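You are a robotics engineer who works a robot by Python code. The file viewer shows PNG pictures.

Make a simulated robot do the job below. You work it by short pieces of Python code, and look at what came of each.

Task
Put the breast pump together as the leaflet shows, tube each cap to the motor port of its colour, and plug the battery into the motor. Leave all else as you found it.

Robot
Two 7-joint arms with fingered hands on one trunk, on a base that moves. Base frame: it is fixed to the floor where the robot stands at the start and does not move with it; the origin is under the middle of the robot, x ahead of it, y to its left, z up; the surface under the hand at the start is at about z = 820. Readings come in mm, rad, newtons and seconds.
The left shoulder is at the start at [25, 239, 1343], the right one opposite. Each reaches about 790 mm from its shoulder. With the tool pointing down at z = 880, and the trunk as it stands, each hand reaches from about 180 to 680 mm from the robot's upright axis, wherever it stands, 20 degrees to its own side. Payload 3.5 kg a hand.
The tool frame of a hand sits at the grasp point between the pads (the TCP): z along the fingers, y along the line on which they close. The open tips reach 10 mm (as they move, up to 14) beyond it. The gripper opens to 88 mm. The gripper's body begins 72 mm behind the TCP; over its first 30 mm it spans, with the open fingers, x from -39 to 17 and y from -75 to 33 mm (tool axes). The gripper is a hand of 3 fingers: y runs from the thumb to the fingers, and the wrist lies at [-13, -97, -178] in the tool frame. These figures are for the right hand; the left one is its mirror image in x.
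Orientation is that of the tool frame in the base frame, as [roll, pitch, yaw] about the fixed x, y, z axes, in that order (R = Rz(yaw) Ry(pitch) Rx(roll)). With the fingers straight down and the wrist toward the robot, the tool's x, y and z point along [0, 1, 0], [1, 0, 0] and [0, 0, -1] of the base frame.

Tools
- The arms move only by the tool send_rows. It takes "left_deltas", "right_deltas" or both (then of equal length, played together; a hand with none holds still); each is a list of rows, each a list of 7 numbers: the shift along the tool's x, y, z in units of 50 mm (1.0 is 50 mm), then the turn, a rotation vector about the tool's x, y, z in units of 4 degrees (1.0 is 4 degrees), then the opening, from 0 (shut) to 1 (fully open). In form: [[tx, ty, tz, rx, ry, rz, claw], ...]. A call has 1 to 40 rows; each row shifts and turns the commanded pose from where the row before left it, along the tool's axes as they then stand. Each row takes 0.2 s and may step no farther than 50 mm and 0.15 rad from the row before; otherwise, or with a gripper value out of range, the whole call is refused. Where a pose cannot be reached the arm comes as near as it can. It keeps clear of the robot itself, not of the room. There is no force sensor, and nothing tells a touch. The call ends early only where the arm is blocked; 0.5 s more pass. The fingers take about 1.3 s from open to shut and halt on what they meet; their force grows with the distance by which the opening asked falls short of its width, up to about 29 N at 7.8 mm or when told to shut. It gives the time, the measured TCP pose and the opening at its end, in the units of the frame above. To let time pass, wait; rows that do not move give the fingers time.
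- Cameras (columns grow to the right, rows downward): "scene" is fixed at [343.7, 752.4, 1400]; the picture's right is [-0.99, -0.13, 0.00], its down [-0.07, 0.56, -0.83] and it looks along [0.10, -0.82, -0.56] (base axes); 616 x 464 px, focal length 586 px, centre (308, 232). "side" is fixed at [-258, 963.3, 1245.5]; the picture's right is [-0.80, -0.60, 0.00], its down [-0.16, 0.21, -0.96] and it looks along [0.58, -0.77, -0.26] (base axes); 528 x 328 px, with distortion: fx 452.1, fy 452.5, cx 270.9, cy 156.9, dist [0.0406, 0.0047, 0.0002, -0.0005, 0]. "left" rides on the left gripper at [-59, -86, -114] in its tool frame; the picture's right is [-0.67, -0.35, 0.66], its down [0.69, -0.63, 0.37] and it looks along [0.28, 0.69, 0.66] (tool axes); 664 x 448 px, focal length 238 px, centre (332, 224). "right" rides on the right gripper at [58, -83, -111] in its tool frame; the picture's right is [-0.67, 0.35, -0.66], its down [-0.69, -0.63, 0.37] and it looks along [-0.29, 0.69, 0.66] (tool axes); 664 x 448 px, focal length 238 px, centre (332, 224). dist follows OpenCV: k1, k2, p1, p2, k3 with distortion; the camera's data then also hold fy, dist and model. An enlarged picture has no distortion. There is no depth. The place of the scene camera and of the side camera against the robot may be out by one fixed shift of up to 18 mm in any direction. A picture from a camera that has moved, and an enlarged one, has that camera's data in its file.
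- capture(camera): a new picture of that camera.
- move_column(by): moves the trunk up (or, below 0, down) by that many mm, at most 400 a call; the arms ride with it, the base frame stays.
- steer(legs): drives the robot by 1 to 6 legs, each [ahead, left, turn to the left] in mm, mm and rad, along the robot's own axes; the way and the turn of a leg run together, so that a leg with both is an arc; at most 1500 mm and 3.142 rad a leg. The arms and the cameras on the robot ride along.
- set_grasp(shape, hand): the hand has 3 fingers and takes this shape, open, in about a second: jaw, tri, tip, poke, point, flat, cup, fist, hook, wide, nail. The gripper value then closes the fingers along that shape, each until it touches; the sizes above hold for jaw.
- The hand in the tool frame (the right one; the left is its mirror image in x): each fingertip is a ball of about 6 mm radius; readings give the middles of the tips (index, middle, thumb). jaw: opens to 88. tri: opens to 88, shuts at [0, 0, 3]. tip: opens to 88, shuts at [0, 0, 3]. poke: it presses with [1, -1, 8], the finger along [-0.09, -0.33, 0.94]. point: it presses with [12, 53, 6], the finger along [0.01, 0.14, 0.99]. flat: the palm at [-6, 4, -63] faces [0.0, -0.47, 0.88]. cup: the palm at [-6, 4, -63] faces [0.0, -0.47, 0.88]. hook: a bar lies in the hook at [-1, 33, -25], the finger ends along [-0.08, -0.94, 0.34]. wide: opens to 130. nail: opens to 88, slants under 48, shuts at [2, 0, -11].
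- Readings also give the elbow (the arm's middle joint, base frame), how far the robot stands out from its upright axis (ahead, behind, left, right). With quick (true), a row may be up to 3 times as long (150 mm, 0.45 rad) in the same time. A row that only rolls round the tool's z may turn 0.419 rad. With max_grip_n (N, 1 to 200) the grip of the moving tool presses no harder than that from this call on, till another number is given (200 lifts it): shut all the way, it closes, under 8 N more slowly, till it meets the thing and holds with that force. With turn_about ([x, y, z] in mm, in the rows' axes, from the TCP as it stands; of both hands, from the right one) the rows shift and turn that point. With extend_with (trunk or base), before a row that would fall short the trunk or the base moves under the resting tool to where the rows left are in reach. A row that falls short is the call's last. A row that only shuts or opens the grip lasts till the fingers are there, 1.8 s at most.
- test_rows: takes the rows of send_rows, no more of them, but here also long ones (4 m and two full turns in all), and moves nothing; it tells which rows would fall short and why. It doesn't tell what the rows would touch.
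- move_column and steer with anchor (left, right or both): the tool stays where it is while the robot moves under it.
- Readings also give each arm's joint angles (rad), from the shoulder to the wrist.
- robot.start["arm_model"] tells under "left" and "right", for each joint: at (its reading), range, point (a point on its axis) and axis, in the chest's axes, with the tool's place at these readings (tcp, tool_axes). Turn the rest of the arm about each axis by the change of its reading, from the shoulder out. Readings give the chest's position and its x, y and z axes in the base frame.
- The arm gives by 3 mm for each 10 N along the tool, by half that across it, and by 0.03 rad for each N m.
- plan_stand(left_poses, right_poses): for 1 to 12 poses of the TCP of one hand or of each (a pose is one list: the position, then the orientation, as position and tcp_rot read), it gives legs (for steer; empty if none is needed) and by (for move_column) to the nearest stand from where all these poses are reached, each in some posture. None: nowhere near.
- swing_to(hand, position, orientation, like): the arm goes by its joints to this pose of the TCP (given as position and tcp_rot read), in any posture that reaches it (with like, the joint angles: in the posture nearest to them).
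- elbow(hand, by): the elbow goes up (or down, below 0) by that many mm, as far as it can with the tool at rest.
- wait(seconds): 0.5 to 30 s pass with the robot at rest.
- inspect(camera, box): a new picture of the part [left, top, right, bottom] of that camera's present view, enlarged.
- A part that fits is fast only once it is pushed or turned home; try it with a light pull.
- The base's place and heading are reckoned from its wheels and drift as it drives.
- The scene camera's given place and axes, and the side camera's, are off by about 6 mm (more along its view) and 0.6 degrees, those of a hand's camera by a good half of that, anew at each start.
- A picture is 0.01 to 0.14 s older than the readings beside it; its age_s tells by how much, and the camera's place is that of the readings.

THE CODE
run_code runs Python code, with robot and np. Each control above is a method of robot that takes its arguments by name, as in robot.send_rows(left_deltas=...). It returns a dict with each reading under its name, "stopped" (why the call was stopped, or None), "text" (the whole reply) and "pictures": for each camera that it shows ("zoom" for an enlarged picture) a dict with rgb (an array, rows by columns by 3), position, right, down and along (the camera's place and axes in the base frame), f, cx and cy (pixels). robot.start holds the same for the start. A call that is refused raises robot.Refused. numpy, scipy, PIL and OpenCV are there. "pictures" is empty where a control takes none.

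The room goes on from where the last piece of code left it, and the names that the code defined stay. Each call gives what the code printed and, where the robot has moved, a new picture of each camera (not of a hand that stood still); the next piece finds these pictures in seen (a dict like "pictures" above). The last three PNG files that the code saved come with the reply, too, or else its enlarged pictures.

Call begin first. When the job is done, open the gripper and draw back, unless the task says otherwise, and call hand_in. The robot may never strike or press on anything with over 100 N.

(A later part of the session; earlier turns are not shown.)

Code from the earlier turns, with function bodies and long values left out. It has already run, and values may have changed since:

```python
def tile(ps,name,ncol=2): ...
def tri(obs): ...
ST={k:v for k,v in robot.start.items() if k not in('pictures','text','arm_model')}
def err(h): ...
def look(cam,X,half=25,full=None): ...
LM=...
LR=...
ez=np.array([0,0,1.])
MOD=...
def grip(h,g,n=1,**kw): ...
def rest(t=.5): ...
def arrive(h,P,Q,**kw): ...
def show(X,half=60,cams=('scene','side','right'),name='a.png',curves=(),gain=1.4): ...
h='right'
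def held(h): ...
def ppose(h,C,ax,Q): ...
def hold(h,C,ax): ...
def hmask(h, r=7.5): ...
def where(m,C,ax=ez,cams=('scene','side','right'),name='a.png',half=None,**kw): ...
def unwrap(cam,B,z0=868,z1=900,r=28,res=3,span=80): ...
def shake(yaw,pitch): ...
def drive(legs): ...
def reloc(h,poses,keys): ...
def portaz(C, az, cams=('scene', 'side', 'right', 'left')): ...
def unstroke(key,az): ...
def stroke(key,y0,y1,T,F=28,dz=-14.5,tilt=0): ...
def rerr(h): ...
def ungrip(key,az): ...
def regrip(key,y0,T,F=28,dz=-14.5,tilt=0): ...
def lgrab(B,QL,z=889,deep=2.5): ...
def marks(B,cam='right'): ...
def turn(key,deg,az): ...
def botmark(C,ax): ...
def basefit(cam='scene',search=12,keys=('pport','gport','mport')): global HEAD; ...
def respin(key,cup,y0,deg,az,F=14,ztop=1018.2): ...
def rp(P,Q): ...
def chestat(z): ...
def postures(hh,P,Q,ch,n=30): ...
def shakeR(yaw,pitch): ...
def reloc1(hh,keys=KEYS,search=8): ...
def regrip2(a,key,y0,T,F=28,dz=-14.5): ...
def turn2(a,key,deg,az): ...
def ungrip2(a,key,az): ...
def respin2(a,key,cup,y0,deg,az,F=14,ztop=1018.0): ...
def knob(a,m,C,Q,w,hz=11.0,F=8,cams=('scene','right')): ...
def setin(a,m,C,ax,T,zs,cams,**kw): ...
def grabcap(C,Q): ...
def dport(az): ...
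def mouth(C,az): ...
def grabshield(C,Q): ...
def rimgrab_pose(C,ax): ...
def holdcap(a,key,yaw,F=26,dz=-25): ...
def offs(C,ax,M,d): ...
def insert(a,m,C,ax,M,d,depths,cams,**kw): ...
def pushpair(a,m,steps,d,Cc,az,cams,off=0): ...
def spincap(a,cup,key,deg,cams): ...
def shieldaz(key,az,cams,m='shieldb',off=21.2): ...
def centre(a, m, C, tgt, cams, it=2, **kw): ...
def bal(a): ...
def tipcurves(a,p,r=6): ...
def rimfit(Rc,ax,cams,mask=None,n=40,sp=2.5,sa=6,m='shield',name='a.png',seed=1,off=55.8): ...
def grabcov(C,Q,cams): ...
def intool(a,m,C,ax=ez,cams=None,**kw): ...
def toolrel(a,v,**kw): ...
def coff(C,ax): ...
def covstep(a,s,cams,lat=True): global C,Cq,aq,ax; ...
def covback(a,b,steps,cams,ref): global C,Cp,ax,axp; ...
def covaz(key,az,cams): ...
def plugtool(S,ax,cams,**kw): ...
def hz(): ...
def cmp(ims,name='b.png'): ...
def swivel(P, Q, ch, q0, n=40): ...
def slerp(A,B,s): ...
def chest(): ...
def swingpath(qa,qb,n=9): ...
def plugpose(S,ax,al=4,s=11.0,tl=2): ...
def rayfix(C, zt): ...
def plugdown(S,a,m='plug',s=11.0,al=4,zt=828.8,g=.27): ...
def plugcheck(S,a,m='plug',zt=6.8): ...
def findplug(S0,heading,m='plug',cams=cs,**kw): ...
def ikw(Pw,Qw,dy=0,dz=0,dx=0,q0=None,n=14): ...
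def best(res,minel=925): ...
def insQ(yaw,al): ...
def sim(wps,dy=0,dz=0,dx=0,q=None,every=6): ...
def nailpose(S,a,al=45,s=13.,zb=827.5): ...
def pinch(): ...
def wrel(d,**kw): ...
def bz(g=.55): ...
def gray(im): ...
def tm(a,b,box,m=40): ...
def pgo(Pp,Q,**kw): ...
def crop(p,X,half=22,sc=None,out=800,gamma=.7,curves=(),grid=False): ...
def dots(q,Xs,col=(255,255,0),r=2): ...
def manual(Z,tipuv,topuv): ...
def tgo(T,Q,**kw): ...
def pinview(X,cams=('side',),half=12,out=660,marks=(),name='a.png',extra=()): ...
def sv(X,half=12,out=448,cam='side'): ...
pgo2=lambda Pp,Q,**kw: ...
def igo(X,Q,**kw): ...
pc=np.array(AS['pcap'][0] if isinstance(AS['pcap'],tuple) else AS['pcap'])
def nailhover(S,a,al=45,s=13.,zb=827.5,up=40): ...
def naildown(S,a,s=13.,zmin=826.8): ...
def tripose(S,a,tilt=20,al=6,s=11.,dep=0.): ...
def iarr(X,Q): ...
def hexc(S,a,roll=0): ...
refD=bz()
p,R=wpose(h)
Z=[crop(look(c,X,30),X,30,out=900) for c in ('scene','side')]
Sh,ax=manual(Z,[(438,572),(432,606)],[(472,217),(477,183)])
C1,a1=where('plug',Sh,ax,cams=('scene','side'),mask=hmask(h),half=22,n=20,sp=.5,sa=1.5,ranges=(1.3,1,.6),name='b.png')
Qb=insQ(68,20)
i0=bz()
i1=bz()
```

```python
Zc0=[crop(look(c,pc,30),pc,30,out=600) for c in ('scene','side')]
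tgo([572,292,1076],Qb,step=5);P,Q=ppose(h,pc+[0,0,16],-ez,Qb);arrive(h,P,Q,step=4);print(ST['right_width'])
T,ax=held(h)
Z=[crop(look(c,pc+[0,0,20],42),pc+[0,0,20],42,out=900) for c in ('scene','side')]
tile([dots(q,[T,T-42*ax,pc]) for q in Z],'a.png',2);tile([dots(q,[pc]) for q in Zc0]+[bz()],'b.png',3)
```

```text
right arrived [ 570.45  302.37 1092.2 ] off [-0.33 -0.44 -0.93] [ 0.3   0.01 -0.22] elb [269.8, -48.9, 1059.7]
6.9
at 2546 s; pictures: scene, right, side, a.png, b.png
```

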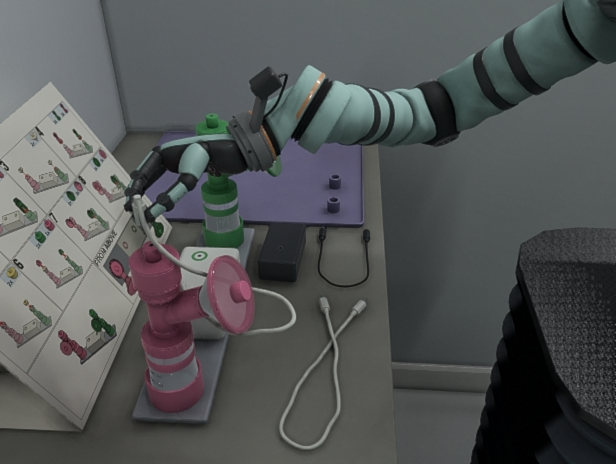

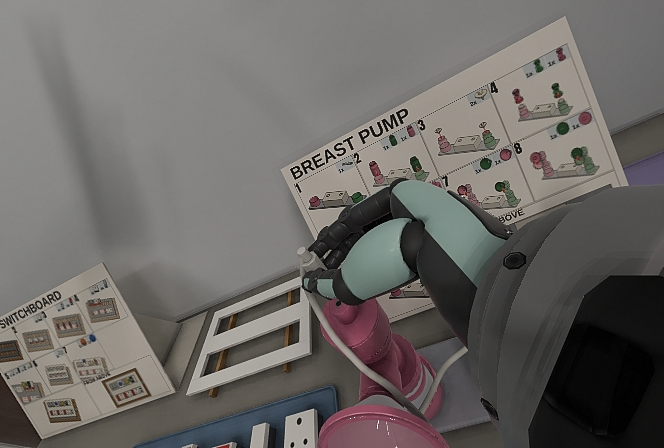

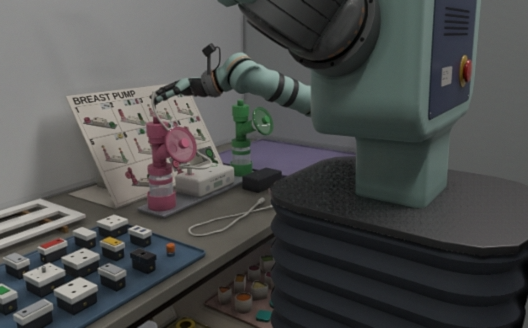

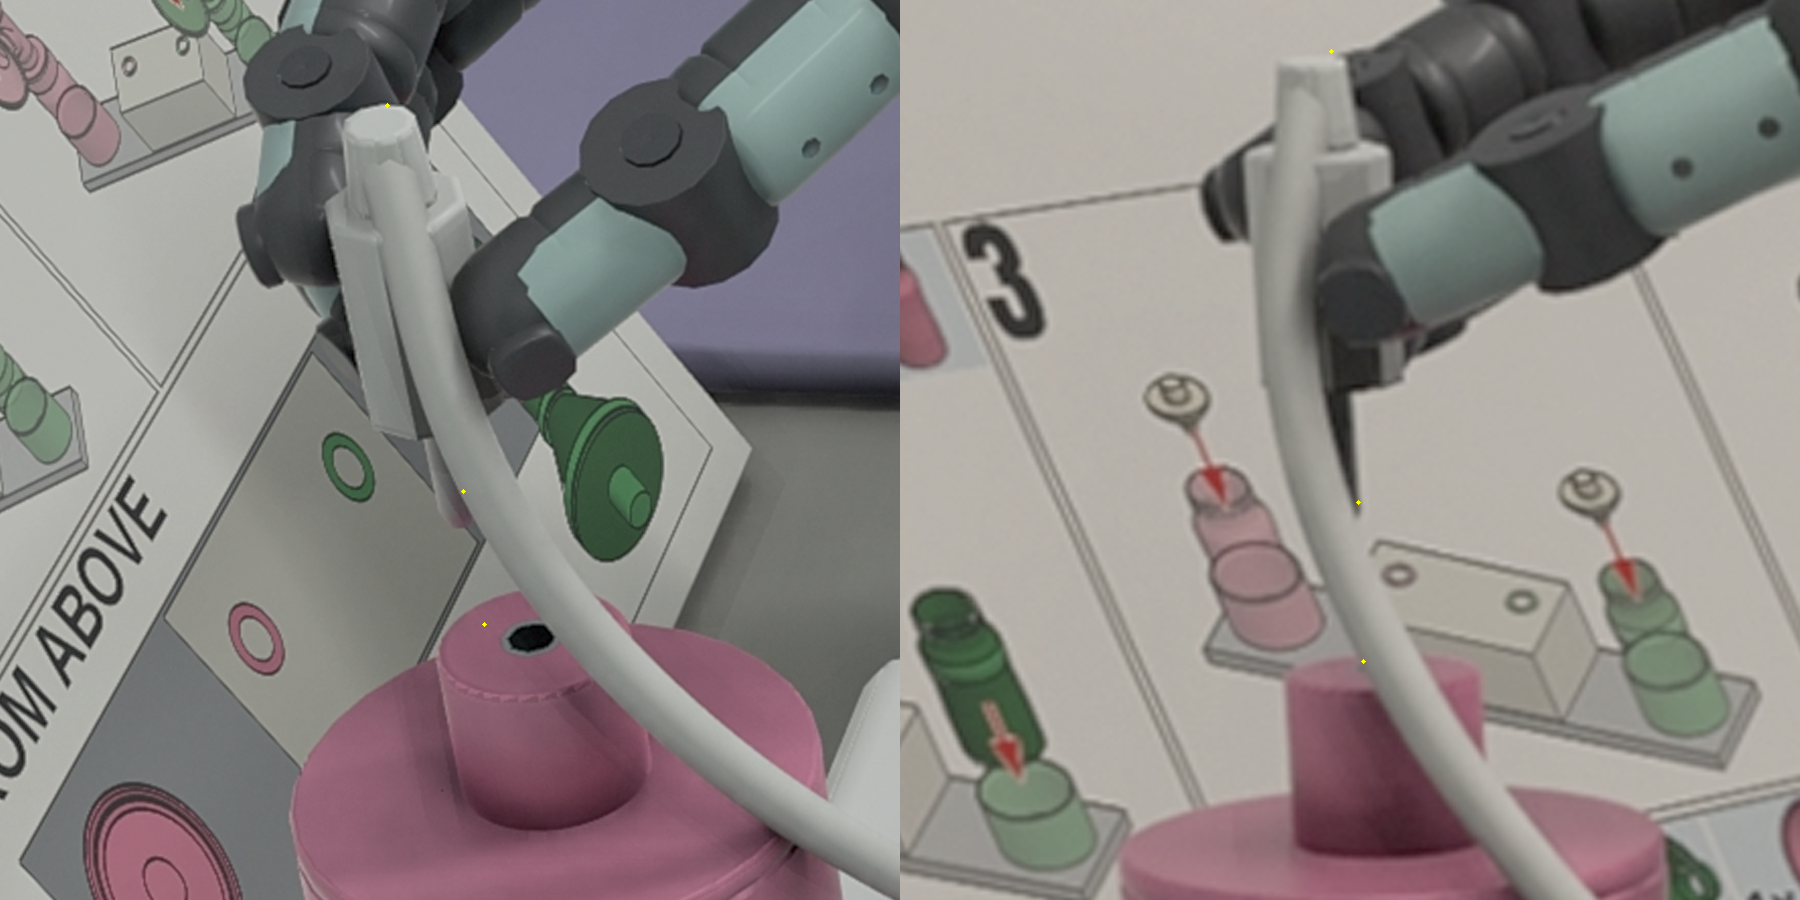

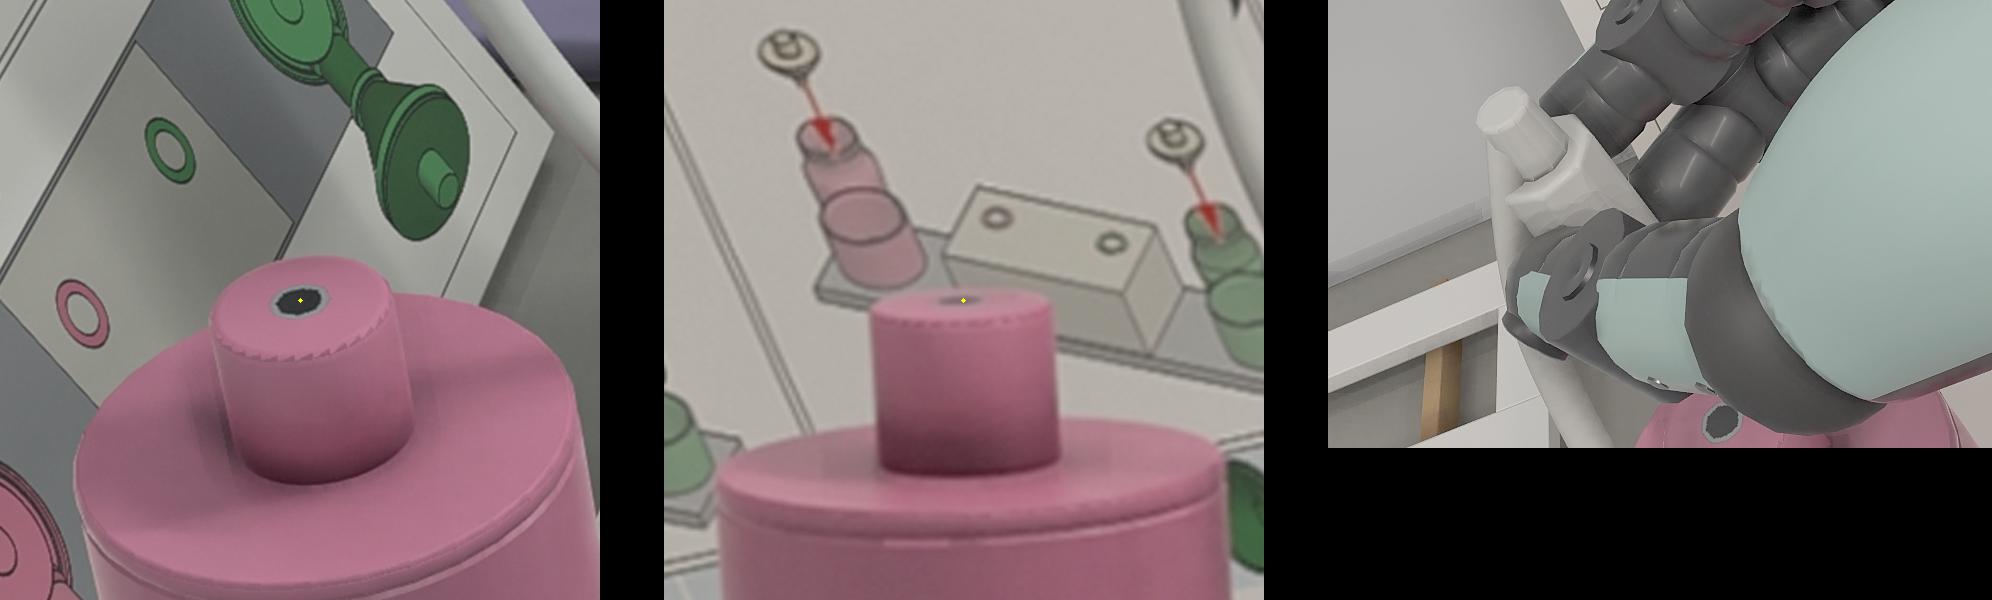

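```python
T,ax=manual(Z,[(460,510),(443,512)],[(380,127),(410,64)])
def capfit(C,name='b.png',cams=('scene','side'),**kw):
    return where(capfit.m,C,ez,cams=cams,name=name,**{**dict(n=14,sp=1.5,sa=1),**kw})
print([k for k in MOD],MOD.get('pcap',MOD.get('cap')))
H,e=tri([(Z[0],531,638),(Z[1],481,666)]);print(H,e,H-pc)
```

```text
tip [ 571.55  307.64 1066.72] [0.01 0.01] top [ 571.84  307.87 1108.48] [0.1 0.1] len 41.75519912642644 tilt [-0.4  -0.32] | tool tip [-22.12   1.55  13.64] ax [-0.94  0.09  0.33]
['conn', 'bot', 'shield', 'cov', 'cup', 'valve', 'port', 'dia', 'cap', 'connb', 'shieldb', 'knb', 'col', 'plug'] {'prof': [(-42, 25), (-17, 25), (-16, 24), (-15.9, 9), (-0.5, 9), (0, 8.5)], 'circ': [(-0.4, 8.8), (0.1, 2.2), (-16, 9.1), (-16.5, 24.6), (-41.8, 25)], 'sil': [(-40, 24.9, -19, 24.9), (-14, 9, -2, 9)]}
[ 566.71  308.22 1052.81] [0.02 0.02] [-5.53  2.38  0.56]
at 2546 s; pictures: none, as the robot has not moved
```

```python
hold(h,T,ax)
wrel([-4.8,.6,-8],step=2.5);T,ax=held(h);print(T,ST['right_width'])
def two(X,half=26,marks=(),cams=('scene','side'),name='a.png',out=900):
    Z=[crop(look(c,X,half),X,half,out=out) for c in cams];tile([dots(q,marks) for q in Z],name,len(Z));return Z
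Z=two(H+[0,0,18],34,[T,T-42*ax,H])
```

```text
[ 566.55  309.94 1057.22] 6.9
at 2547 s; pictures: scene, right, side, a.png
```

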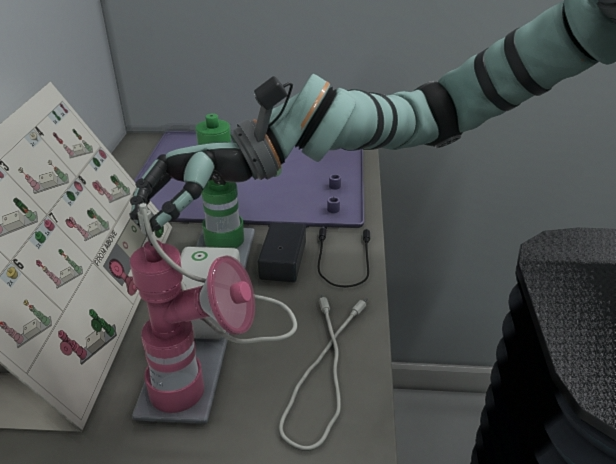

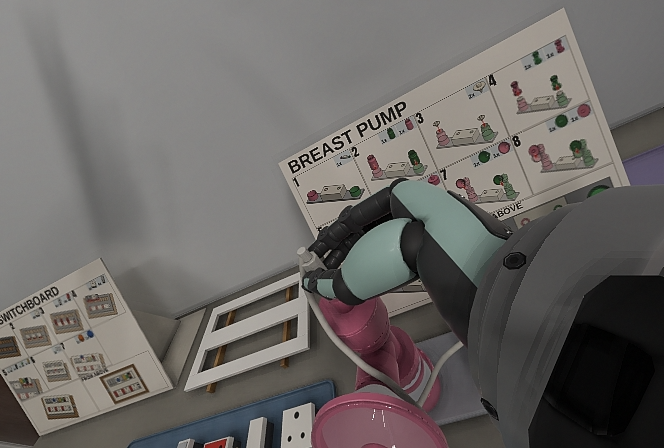

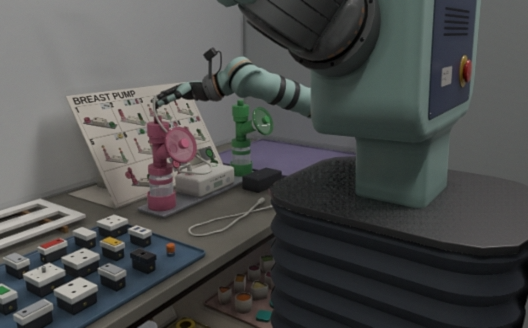

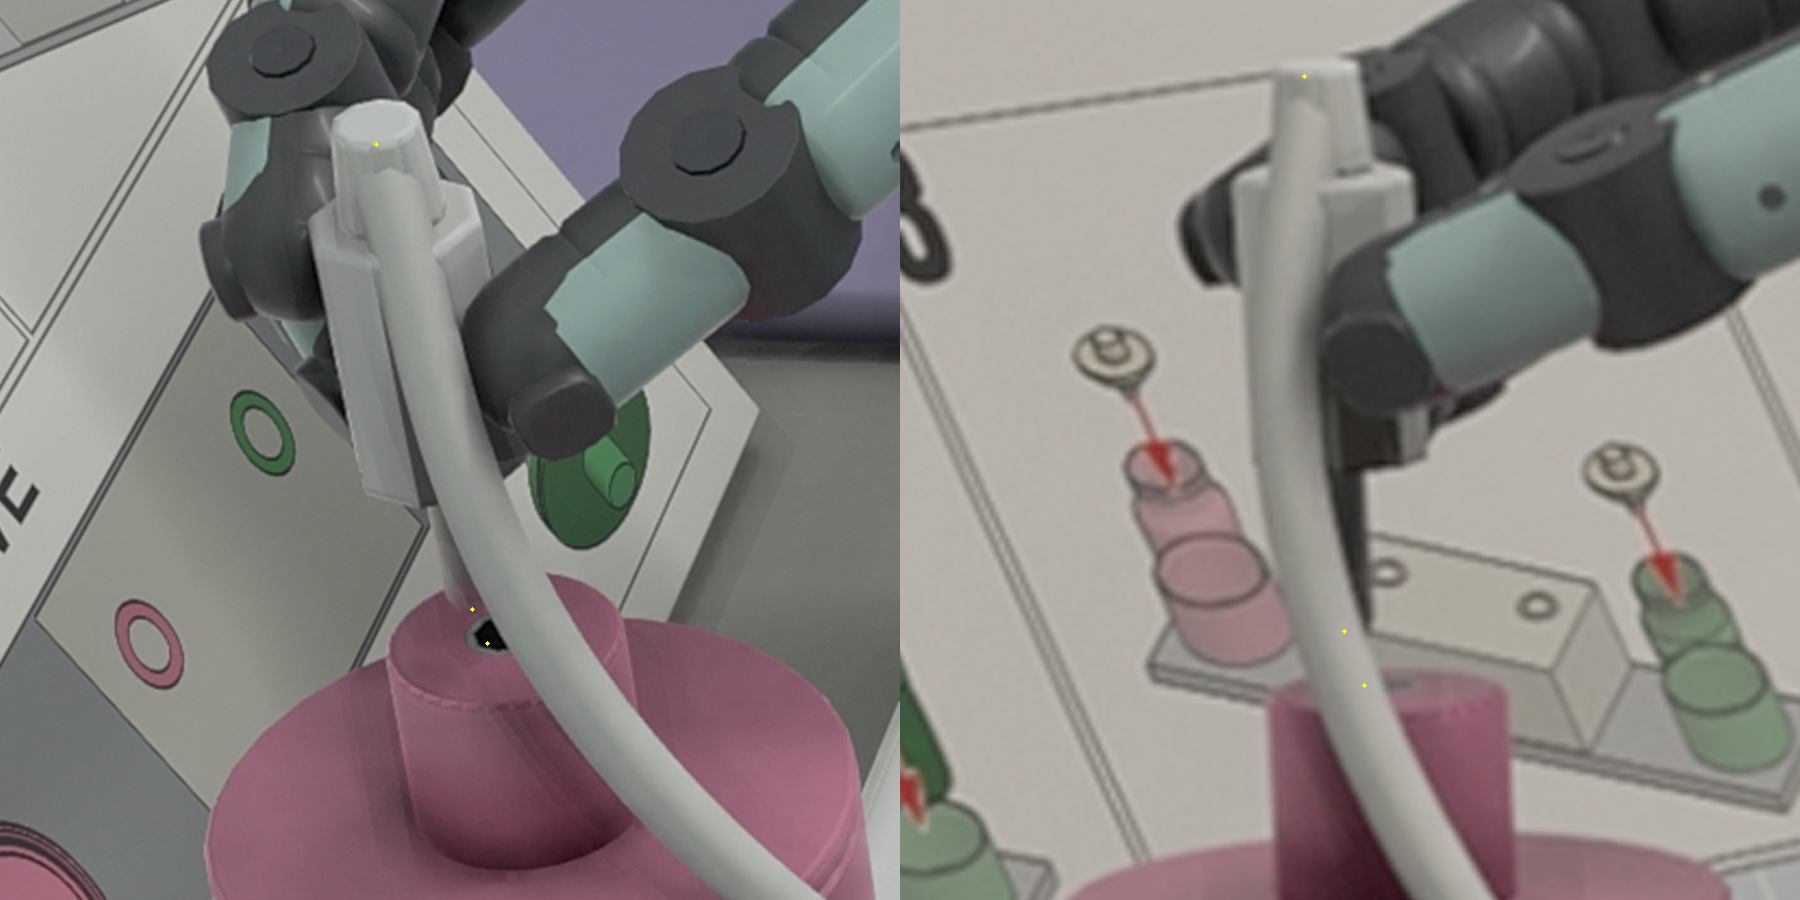

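```python
T,ax=manual(Z,[(468,590),(450,622)],[(377,126),(413,66)])
H,e=tri([(Z[0],505,637),(Z[1],489,687)]);print(H,e,H-pc,H-T)
C,axc=where('cap',H,ez,cams=('scene','side'),name='b.png',n=14,sp=1,sa=1.5)
```

```text
tip [ 567.48  308.43 1057.74] [0.18 0.18] top [ 567.19  308.97 1099.91] [0.09 0.09] len 42.1744030259769 tilt [ 0.39 -0.73] | tool tip [-21.86   2.92  12.44] ax [-0.94  0.11  0.33]
[ 565.87  306.69 1052.51] [0.09 0.09] [-6.37  0.85  0.26] [-1.61 -1.74 -5.24]
cap score 205/380 C [ 565.83  306.74 1052.75] ax [-1.5   0.64 88.37]
at 2547 s; pictures: b.png
```

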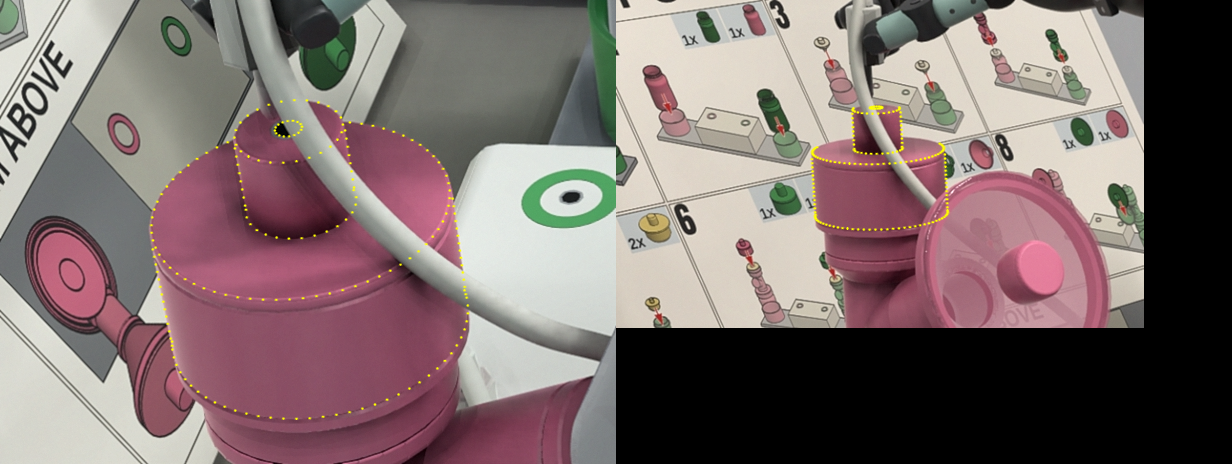

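```python
hold(h,T,ax);H=C
wrel([-1.6,-1.7,-2],step=1.5);T,ax=held(h);print(T,ST['right_width'])
Z=two(H+[0,0,16],30,[T,H])
C,axc=where('cap',H,axc,cams=('scene','side'),name='b.png',n=8,sp=1,sa=.5)
```

```text
[ 566.27  305.94 1058.84] 6.9
cap score 209/377 C [ 565.95  306.18 1052.67] ax [-1.53  0.52 88.39]
at 2549 s; pictures: scene, side, a.png, b.png
```

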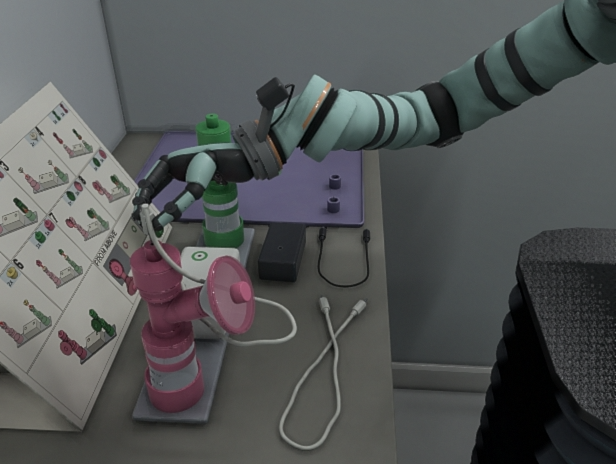

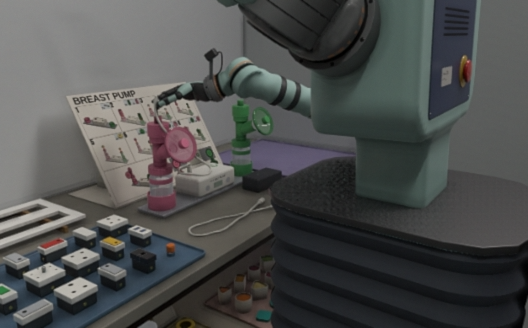

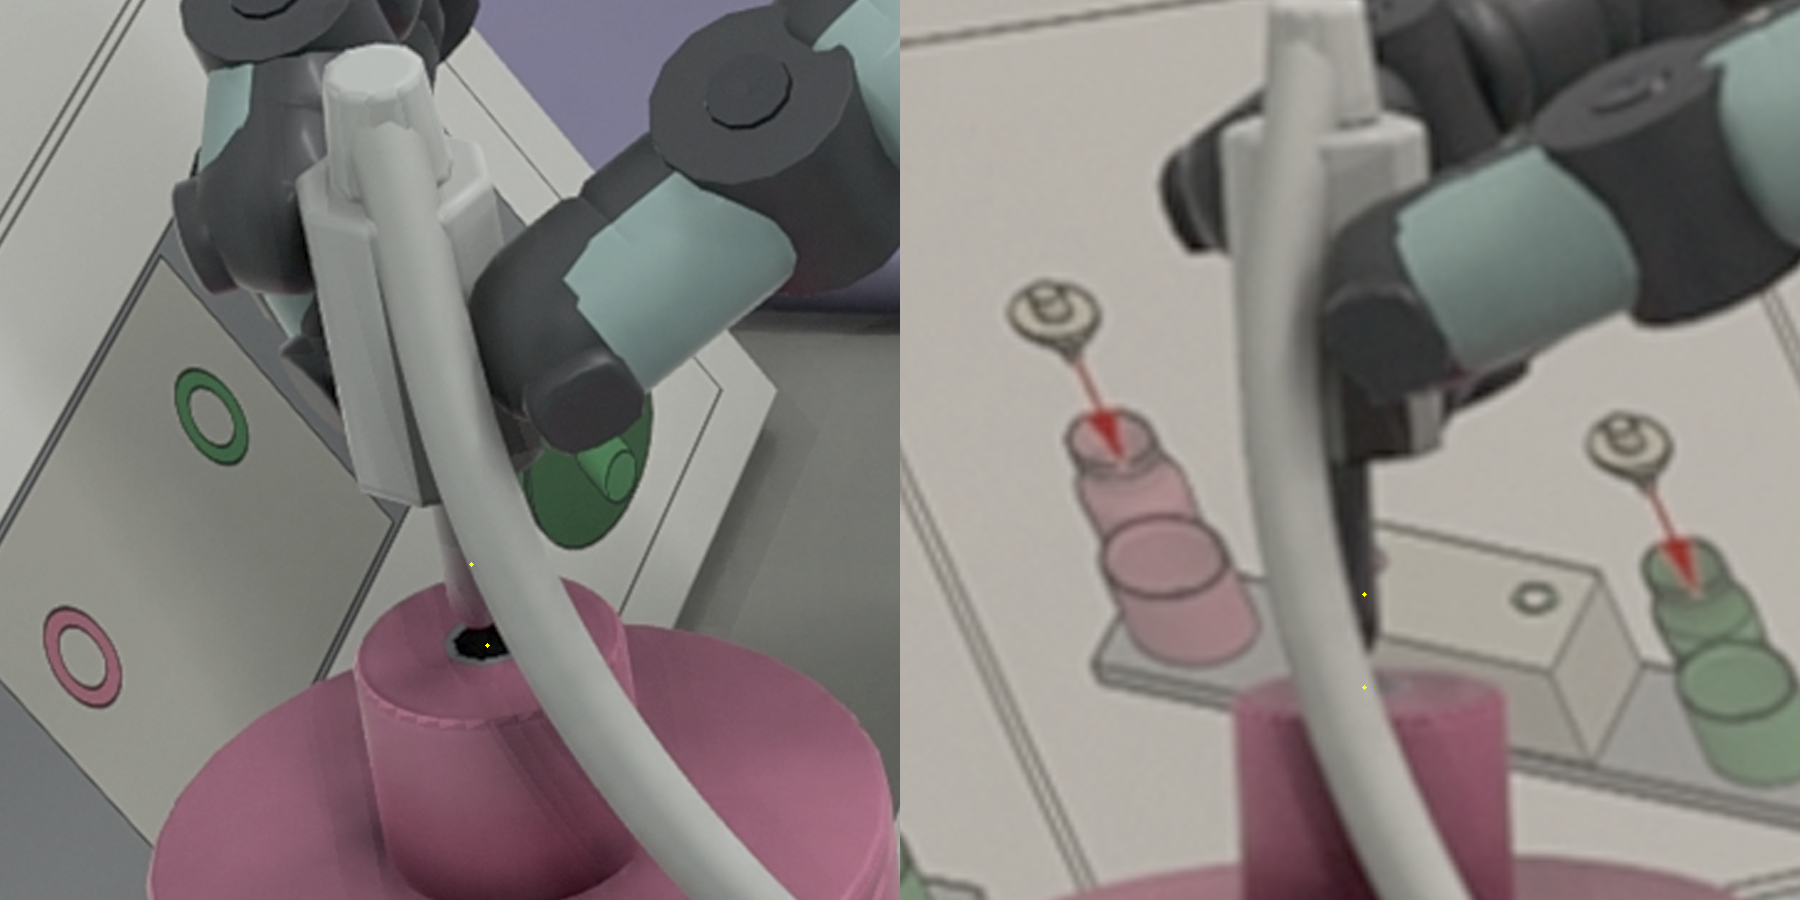

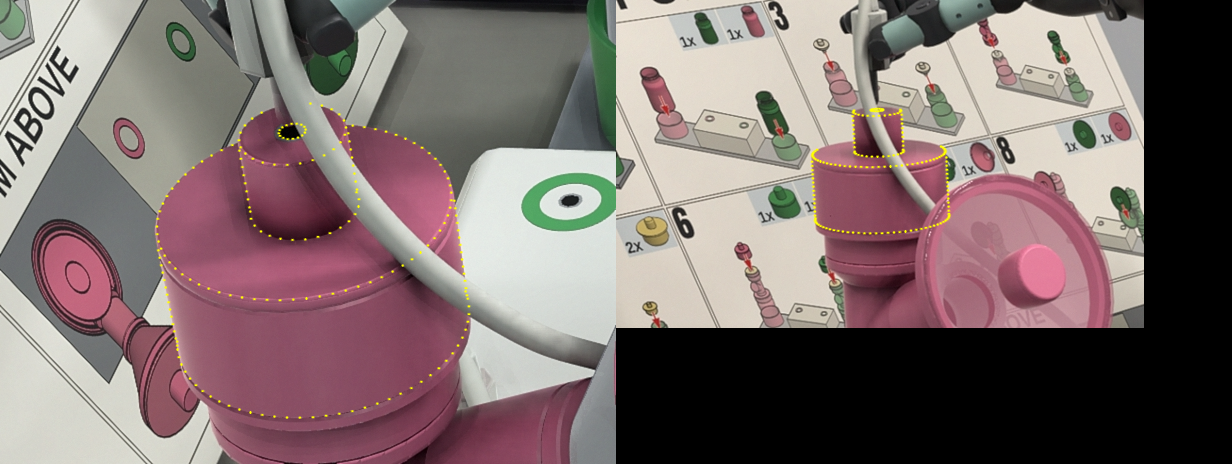

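```python
H=C;ims=[];i2=[]
wrel([.3,-1.1,-1],step=1.5);e0=err(h)[0]
for i in range(3):
    ims.append(sv(H+[0,0,6],16,cam='scene'));i2.append(sv(H+[0,0,6],16))
    wrel([0,0,-2],step=2);print(held(h)[0],err(h)[0]-e0,ST['right_width'])
ims.append(sv(H+[0,0,6],16,cam='scene'));i2.append(sv(H+[0,0,6],16))
tile(ims+i2,'a.png',4)
```

```text
[ 566.47  305.53 1053.24] [ 0.2  0.8 -1.2] 6.9
[ 567.07  305.03 1053.54] [0.8 0.3 1.1] 6.9
[ 567.09  305.26 1050.55] [0.8 0.5 0.1] 6.9
at 2553 s; pictures: scene, right, side, a.png
```

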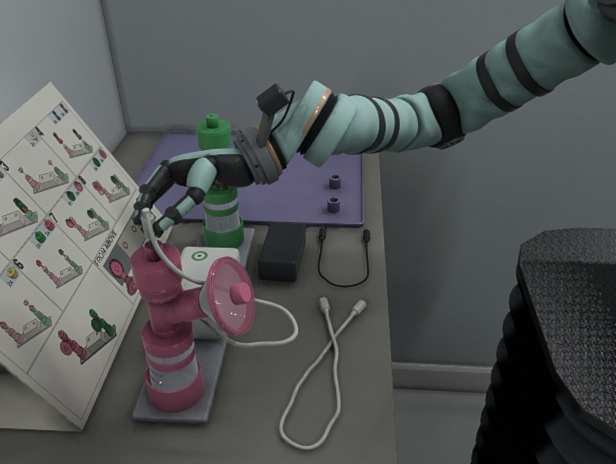

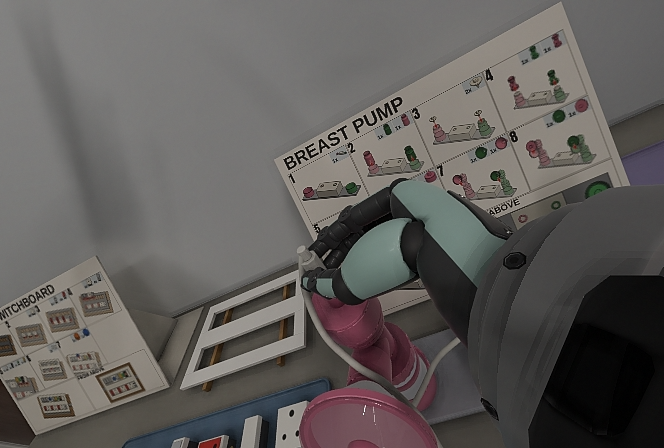

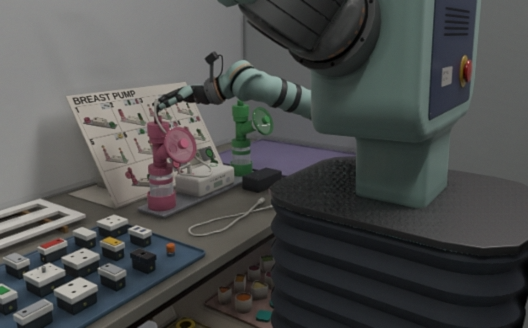

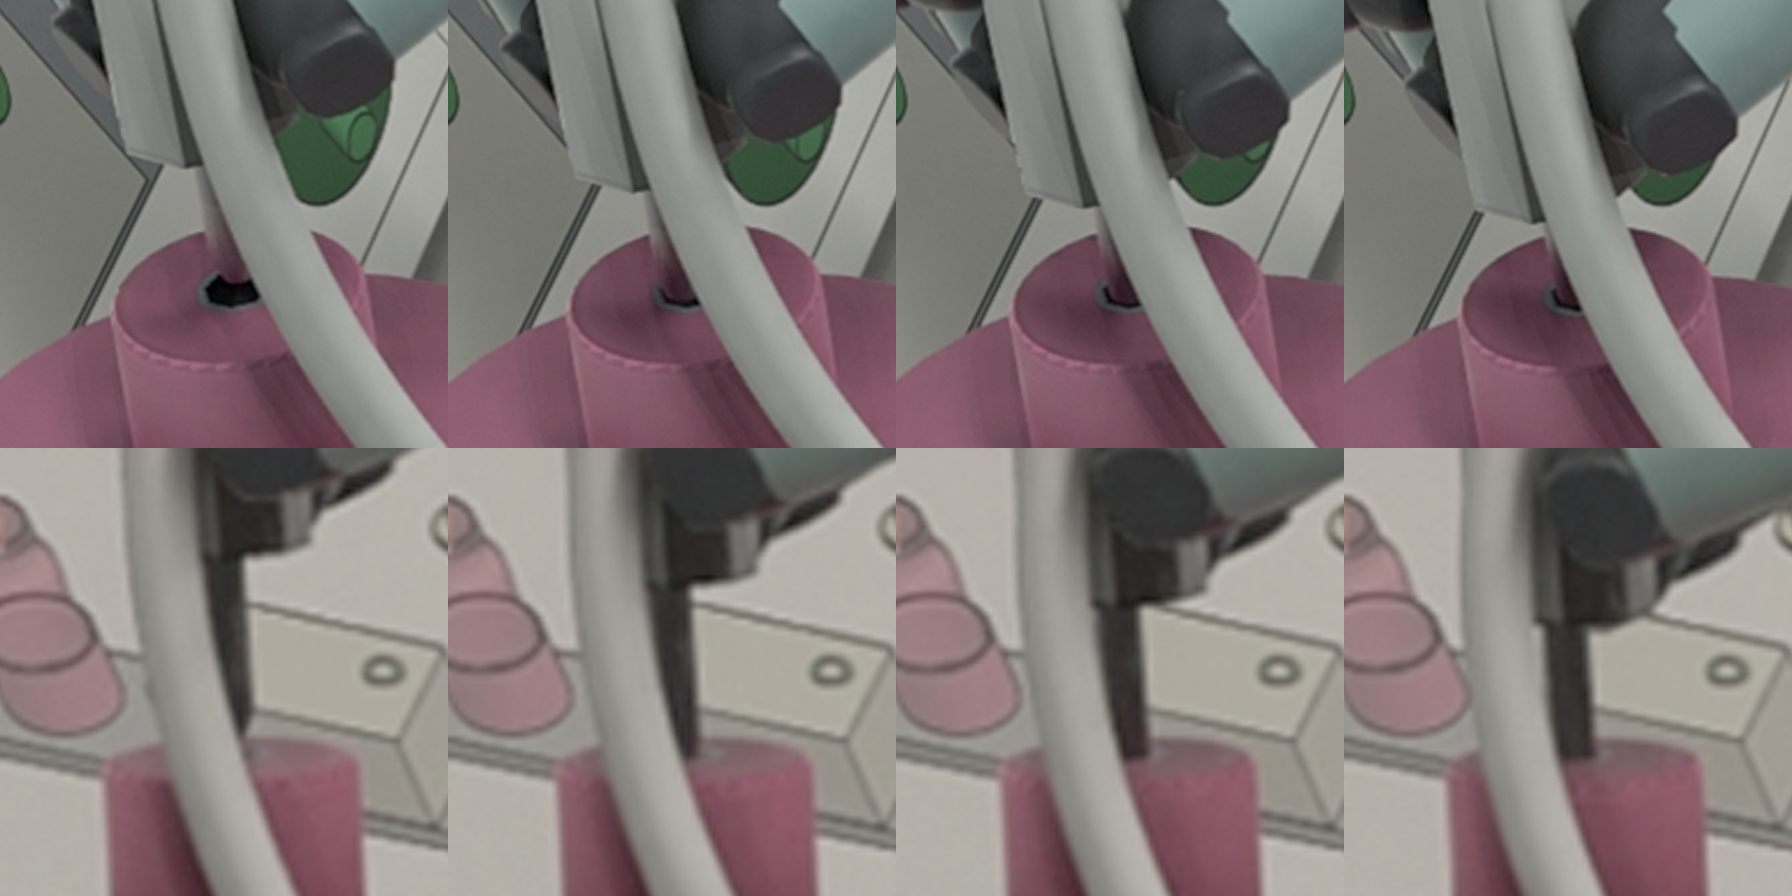

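```python
wrel([0,0,-3],step=1.5);wrel([5.6,-1.2,0],step=1.5);print(held(h)[0],err(h)[0]-e0,ST['right_width'])
C,axc=where('cap',[571.8,305,1052.3],ez,cams=('scene','side'),name='b.png',n=10,sp=1,sa=.5)
Z=two(C+[0,0,14],26,[C],out=700)
```

```text
[ 571.54  303.84 1047.85] [-0.4  0.3  0.4] 6.9
cap score 209/376 C [ 570.23  304.82 1052.18] ax [-0.06 -0.04 89.93]
at 2556 s; pictures: scene, right, side, b.png, a.png
```

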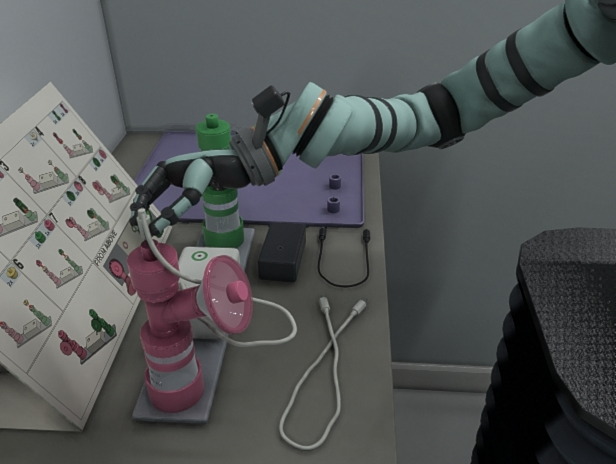

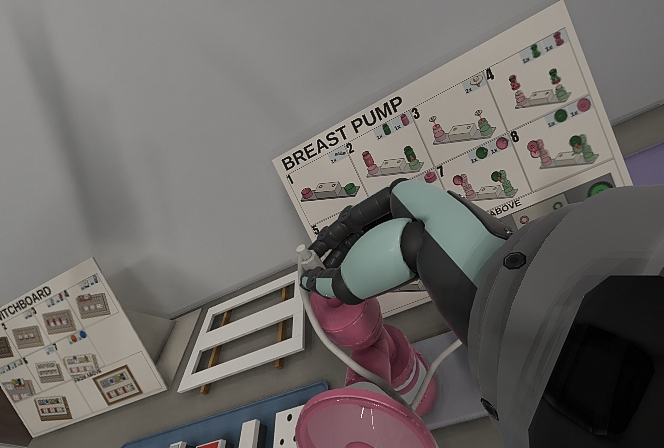

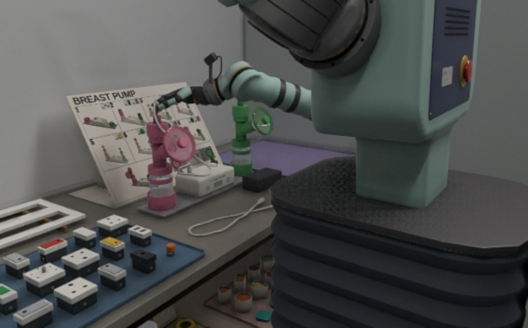

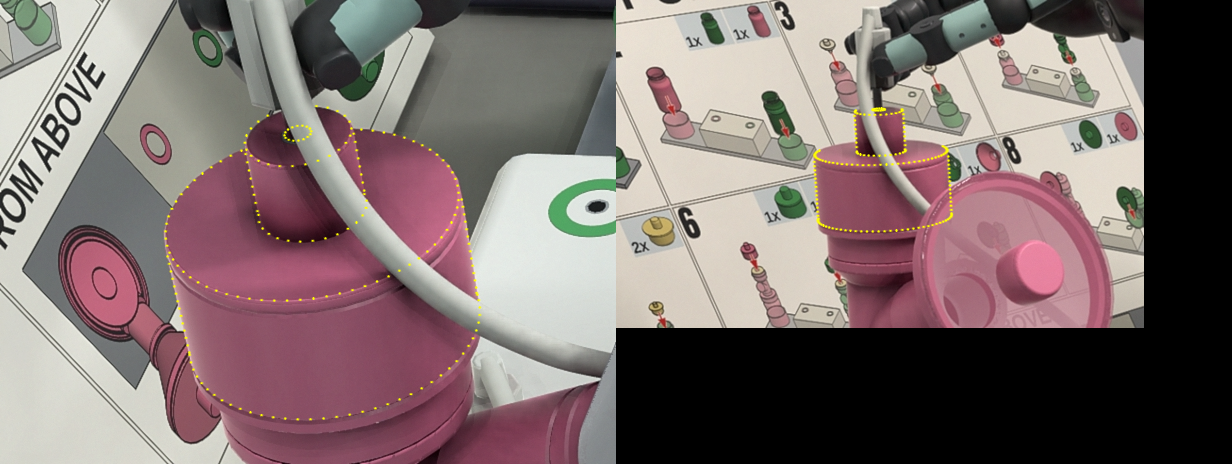

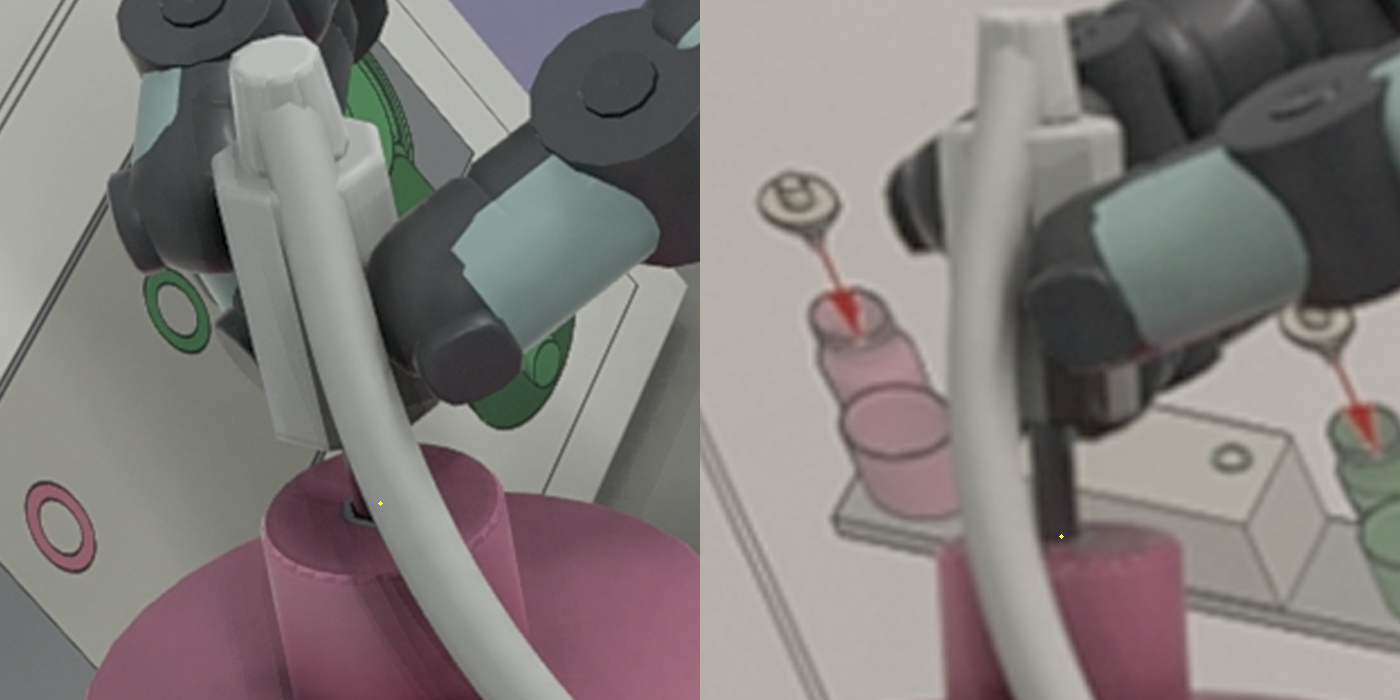

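```python
H=C;ims=[];i2=[];grip(h,0,1,max_grip_n=14)
for i in range(4):
    wrel([0,0,-2.],step=2);print(held(h)[0],err(h)[0]-e0,ST['right_width'],ST['right_fingertips']);ims.append(sv(H+[0,0,8],18,cam='scene'));i2.append(sv(H+[0,0,8],18))
tile(ims+i2,'a.png',4)
```

```text
right width 4.4 [[7.2, 9.3, 4.2], [-7.6, 7.3, 3.4], [0.7, -10.8, 3.3]]
[ 573.47  303.32 1047.85] [ 1.5 -0.2  2.4] 3.3 [[6.4, 8.1, 3.7], [-7.2, 8.4, 2.4], [0.7, -10.8, 3.3]]
[ 572.98  303.24 1045.36] [ 1.  -0.3  1.9] 3.3 [[6.4, 8.1, 3.7], [-7.2, 8.4, 2.4], [0.7, -10.8, 3.3]]
[ 571.46  302.78 1046.57] [-0.6 -0.8  5.1] 3.3 [[6.4, 8.1, 3.7], [-7.2, 8.4, 2.4], [1.6, -11.0, 2.9]]
[ 571.69  303.9  1043.15] [-0.3  0.4  3.7] 3.3 [[6.4, 8.1, 3.7], [-7.2, 8.4, 2.4], [1.6, -11.0, 2.9]]
at 2560 s; pictures: scene, right, side, a.png
```

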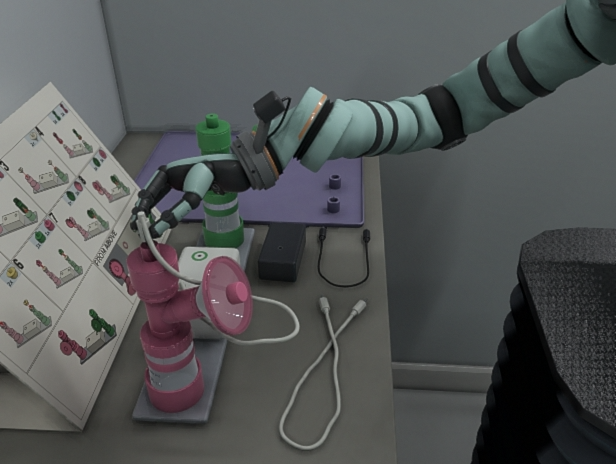

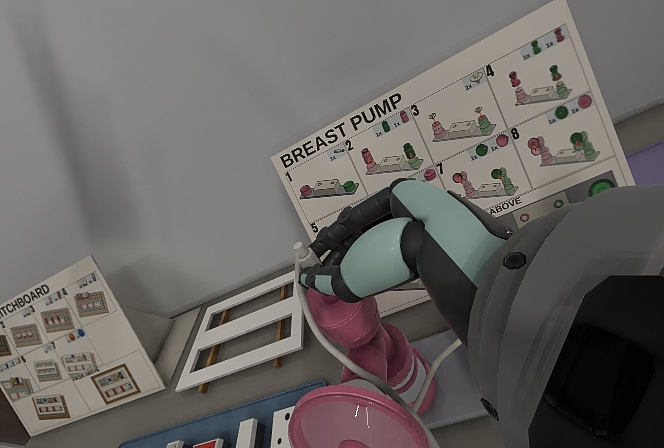

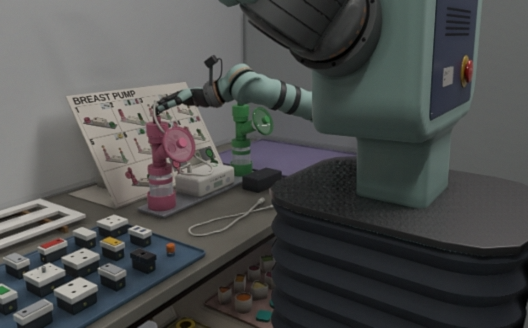

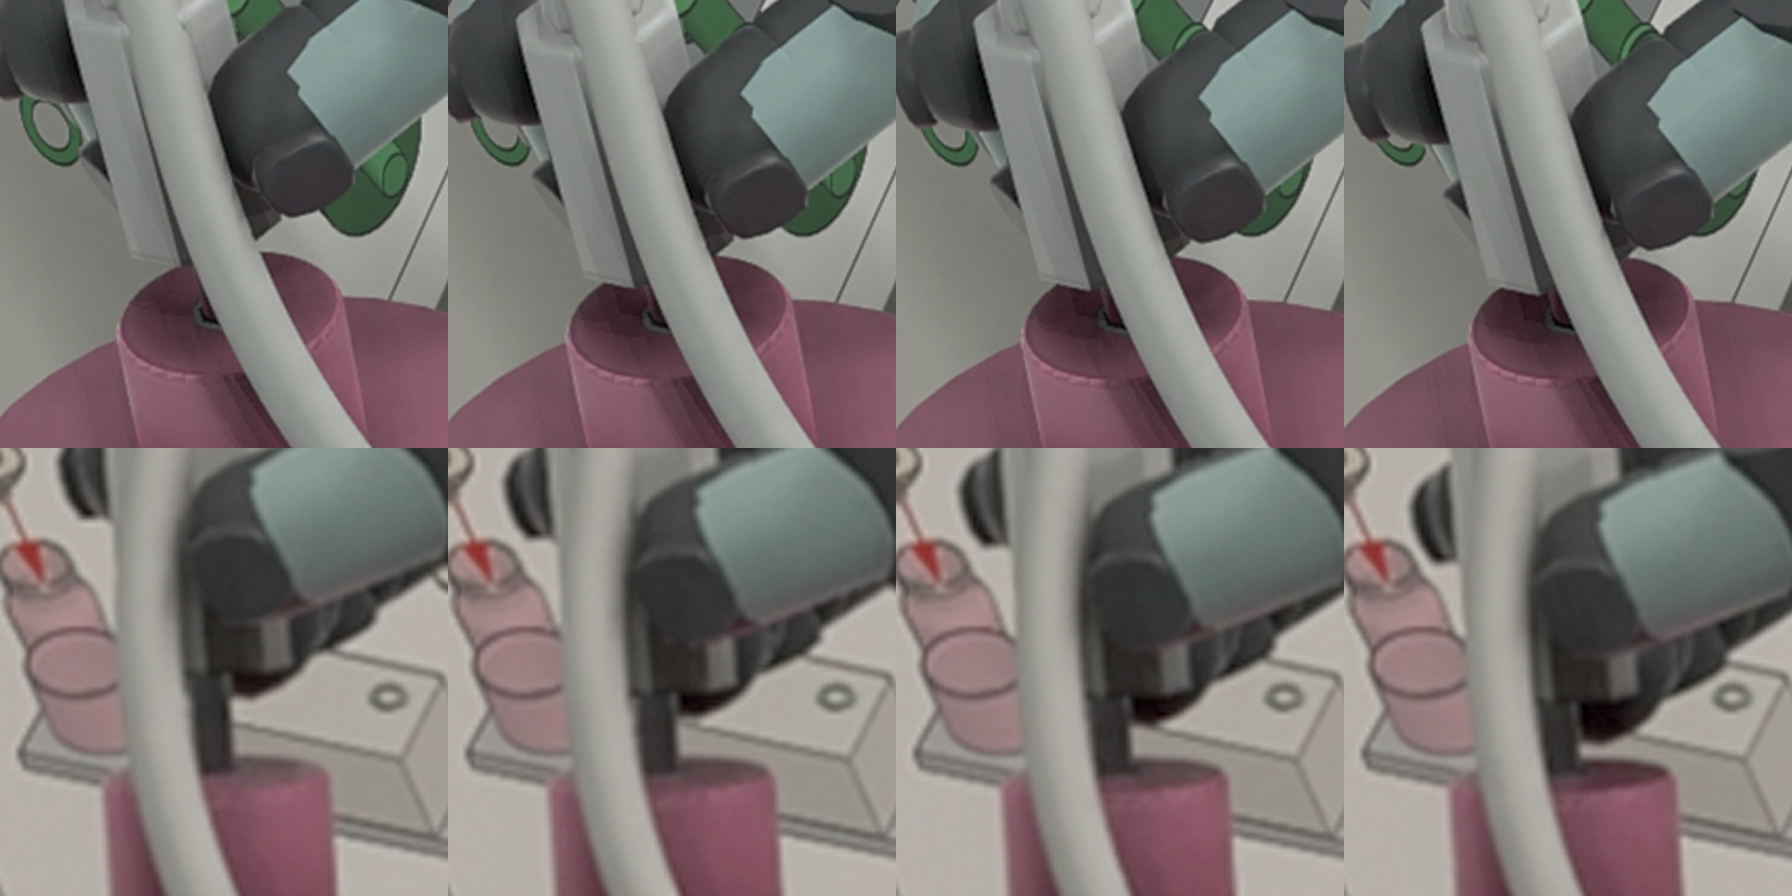

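```python
wrel([0,0,4.],step=2);grip(h,0,1,max_grip_n=6);print(held(h)[0],err(h)[0]-e0,ST['right_width'])
C,axc=where('cap',H,ez,cams=('scene','side'),name='b.png',n=10,sp=1,sa=.5)
Z=two(C+[0,0,16],28,[C,C+[0,0,35.8]],out=900);tile([refD,bz()],'c.png',2)
```

```text
right width 2.9 [[7.4, 8.7, 3.2], [-6.4, 7.1, 3.3], [1.6, -11.0, 2.9]]
[ 571.22  304.33 1044.73] [-0.7  0.9  1.3] 2.9
cap score 207/376 C [ 570.57  306.95 1052.31] ax [ 0.12  0.4  89.58]
at 2562 s; pictures: scene, side, b.png, a.png, c.png
```

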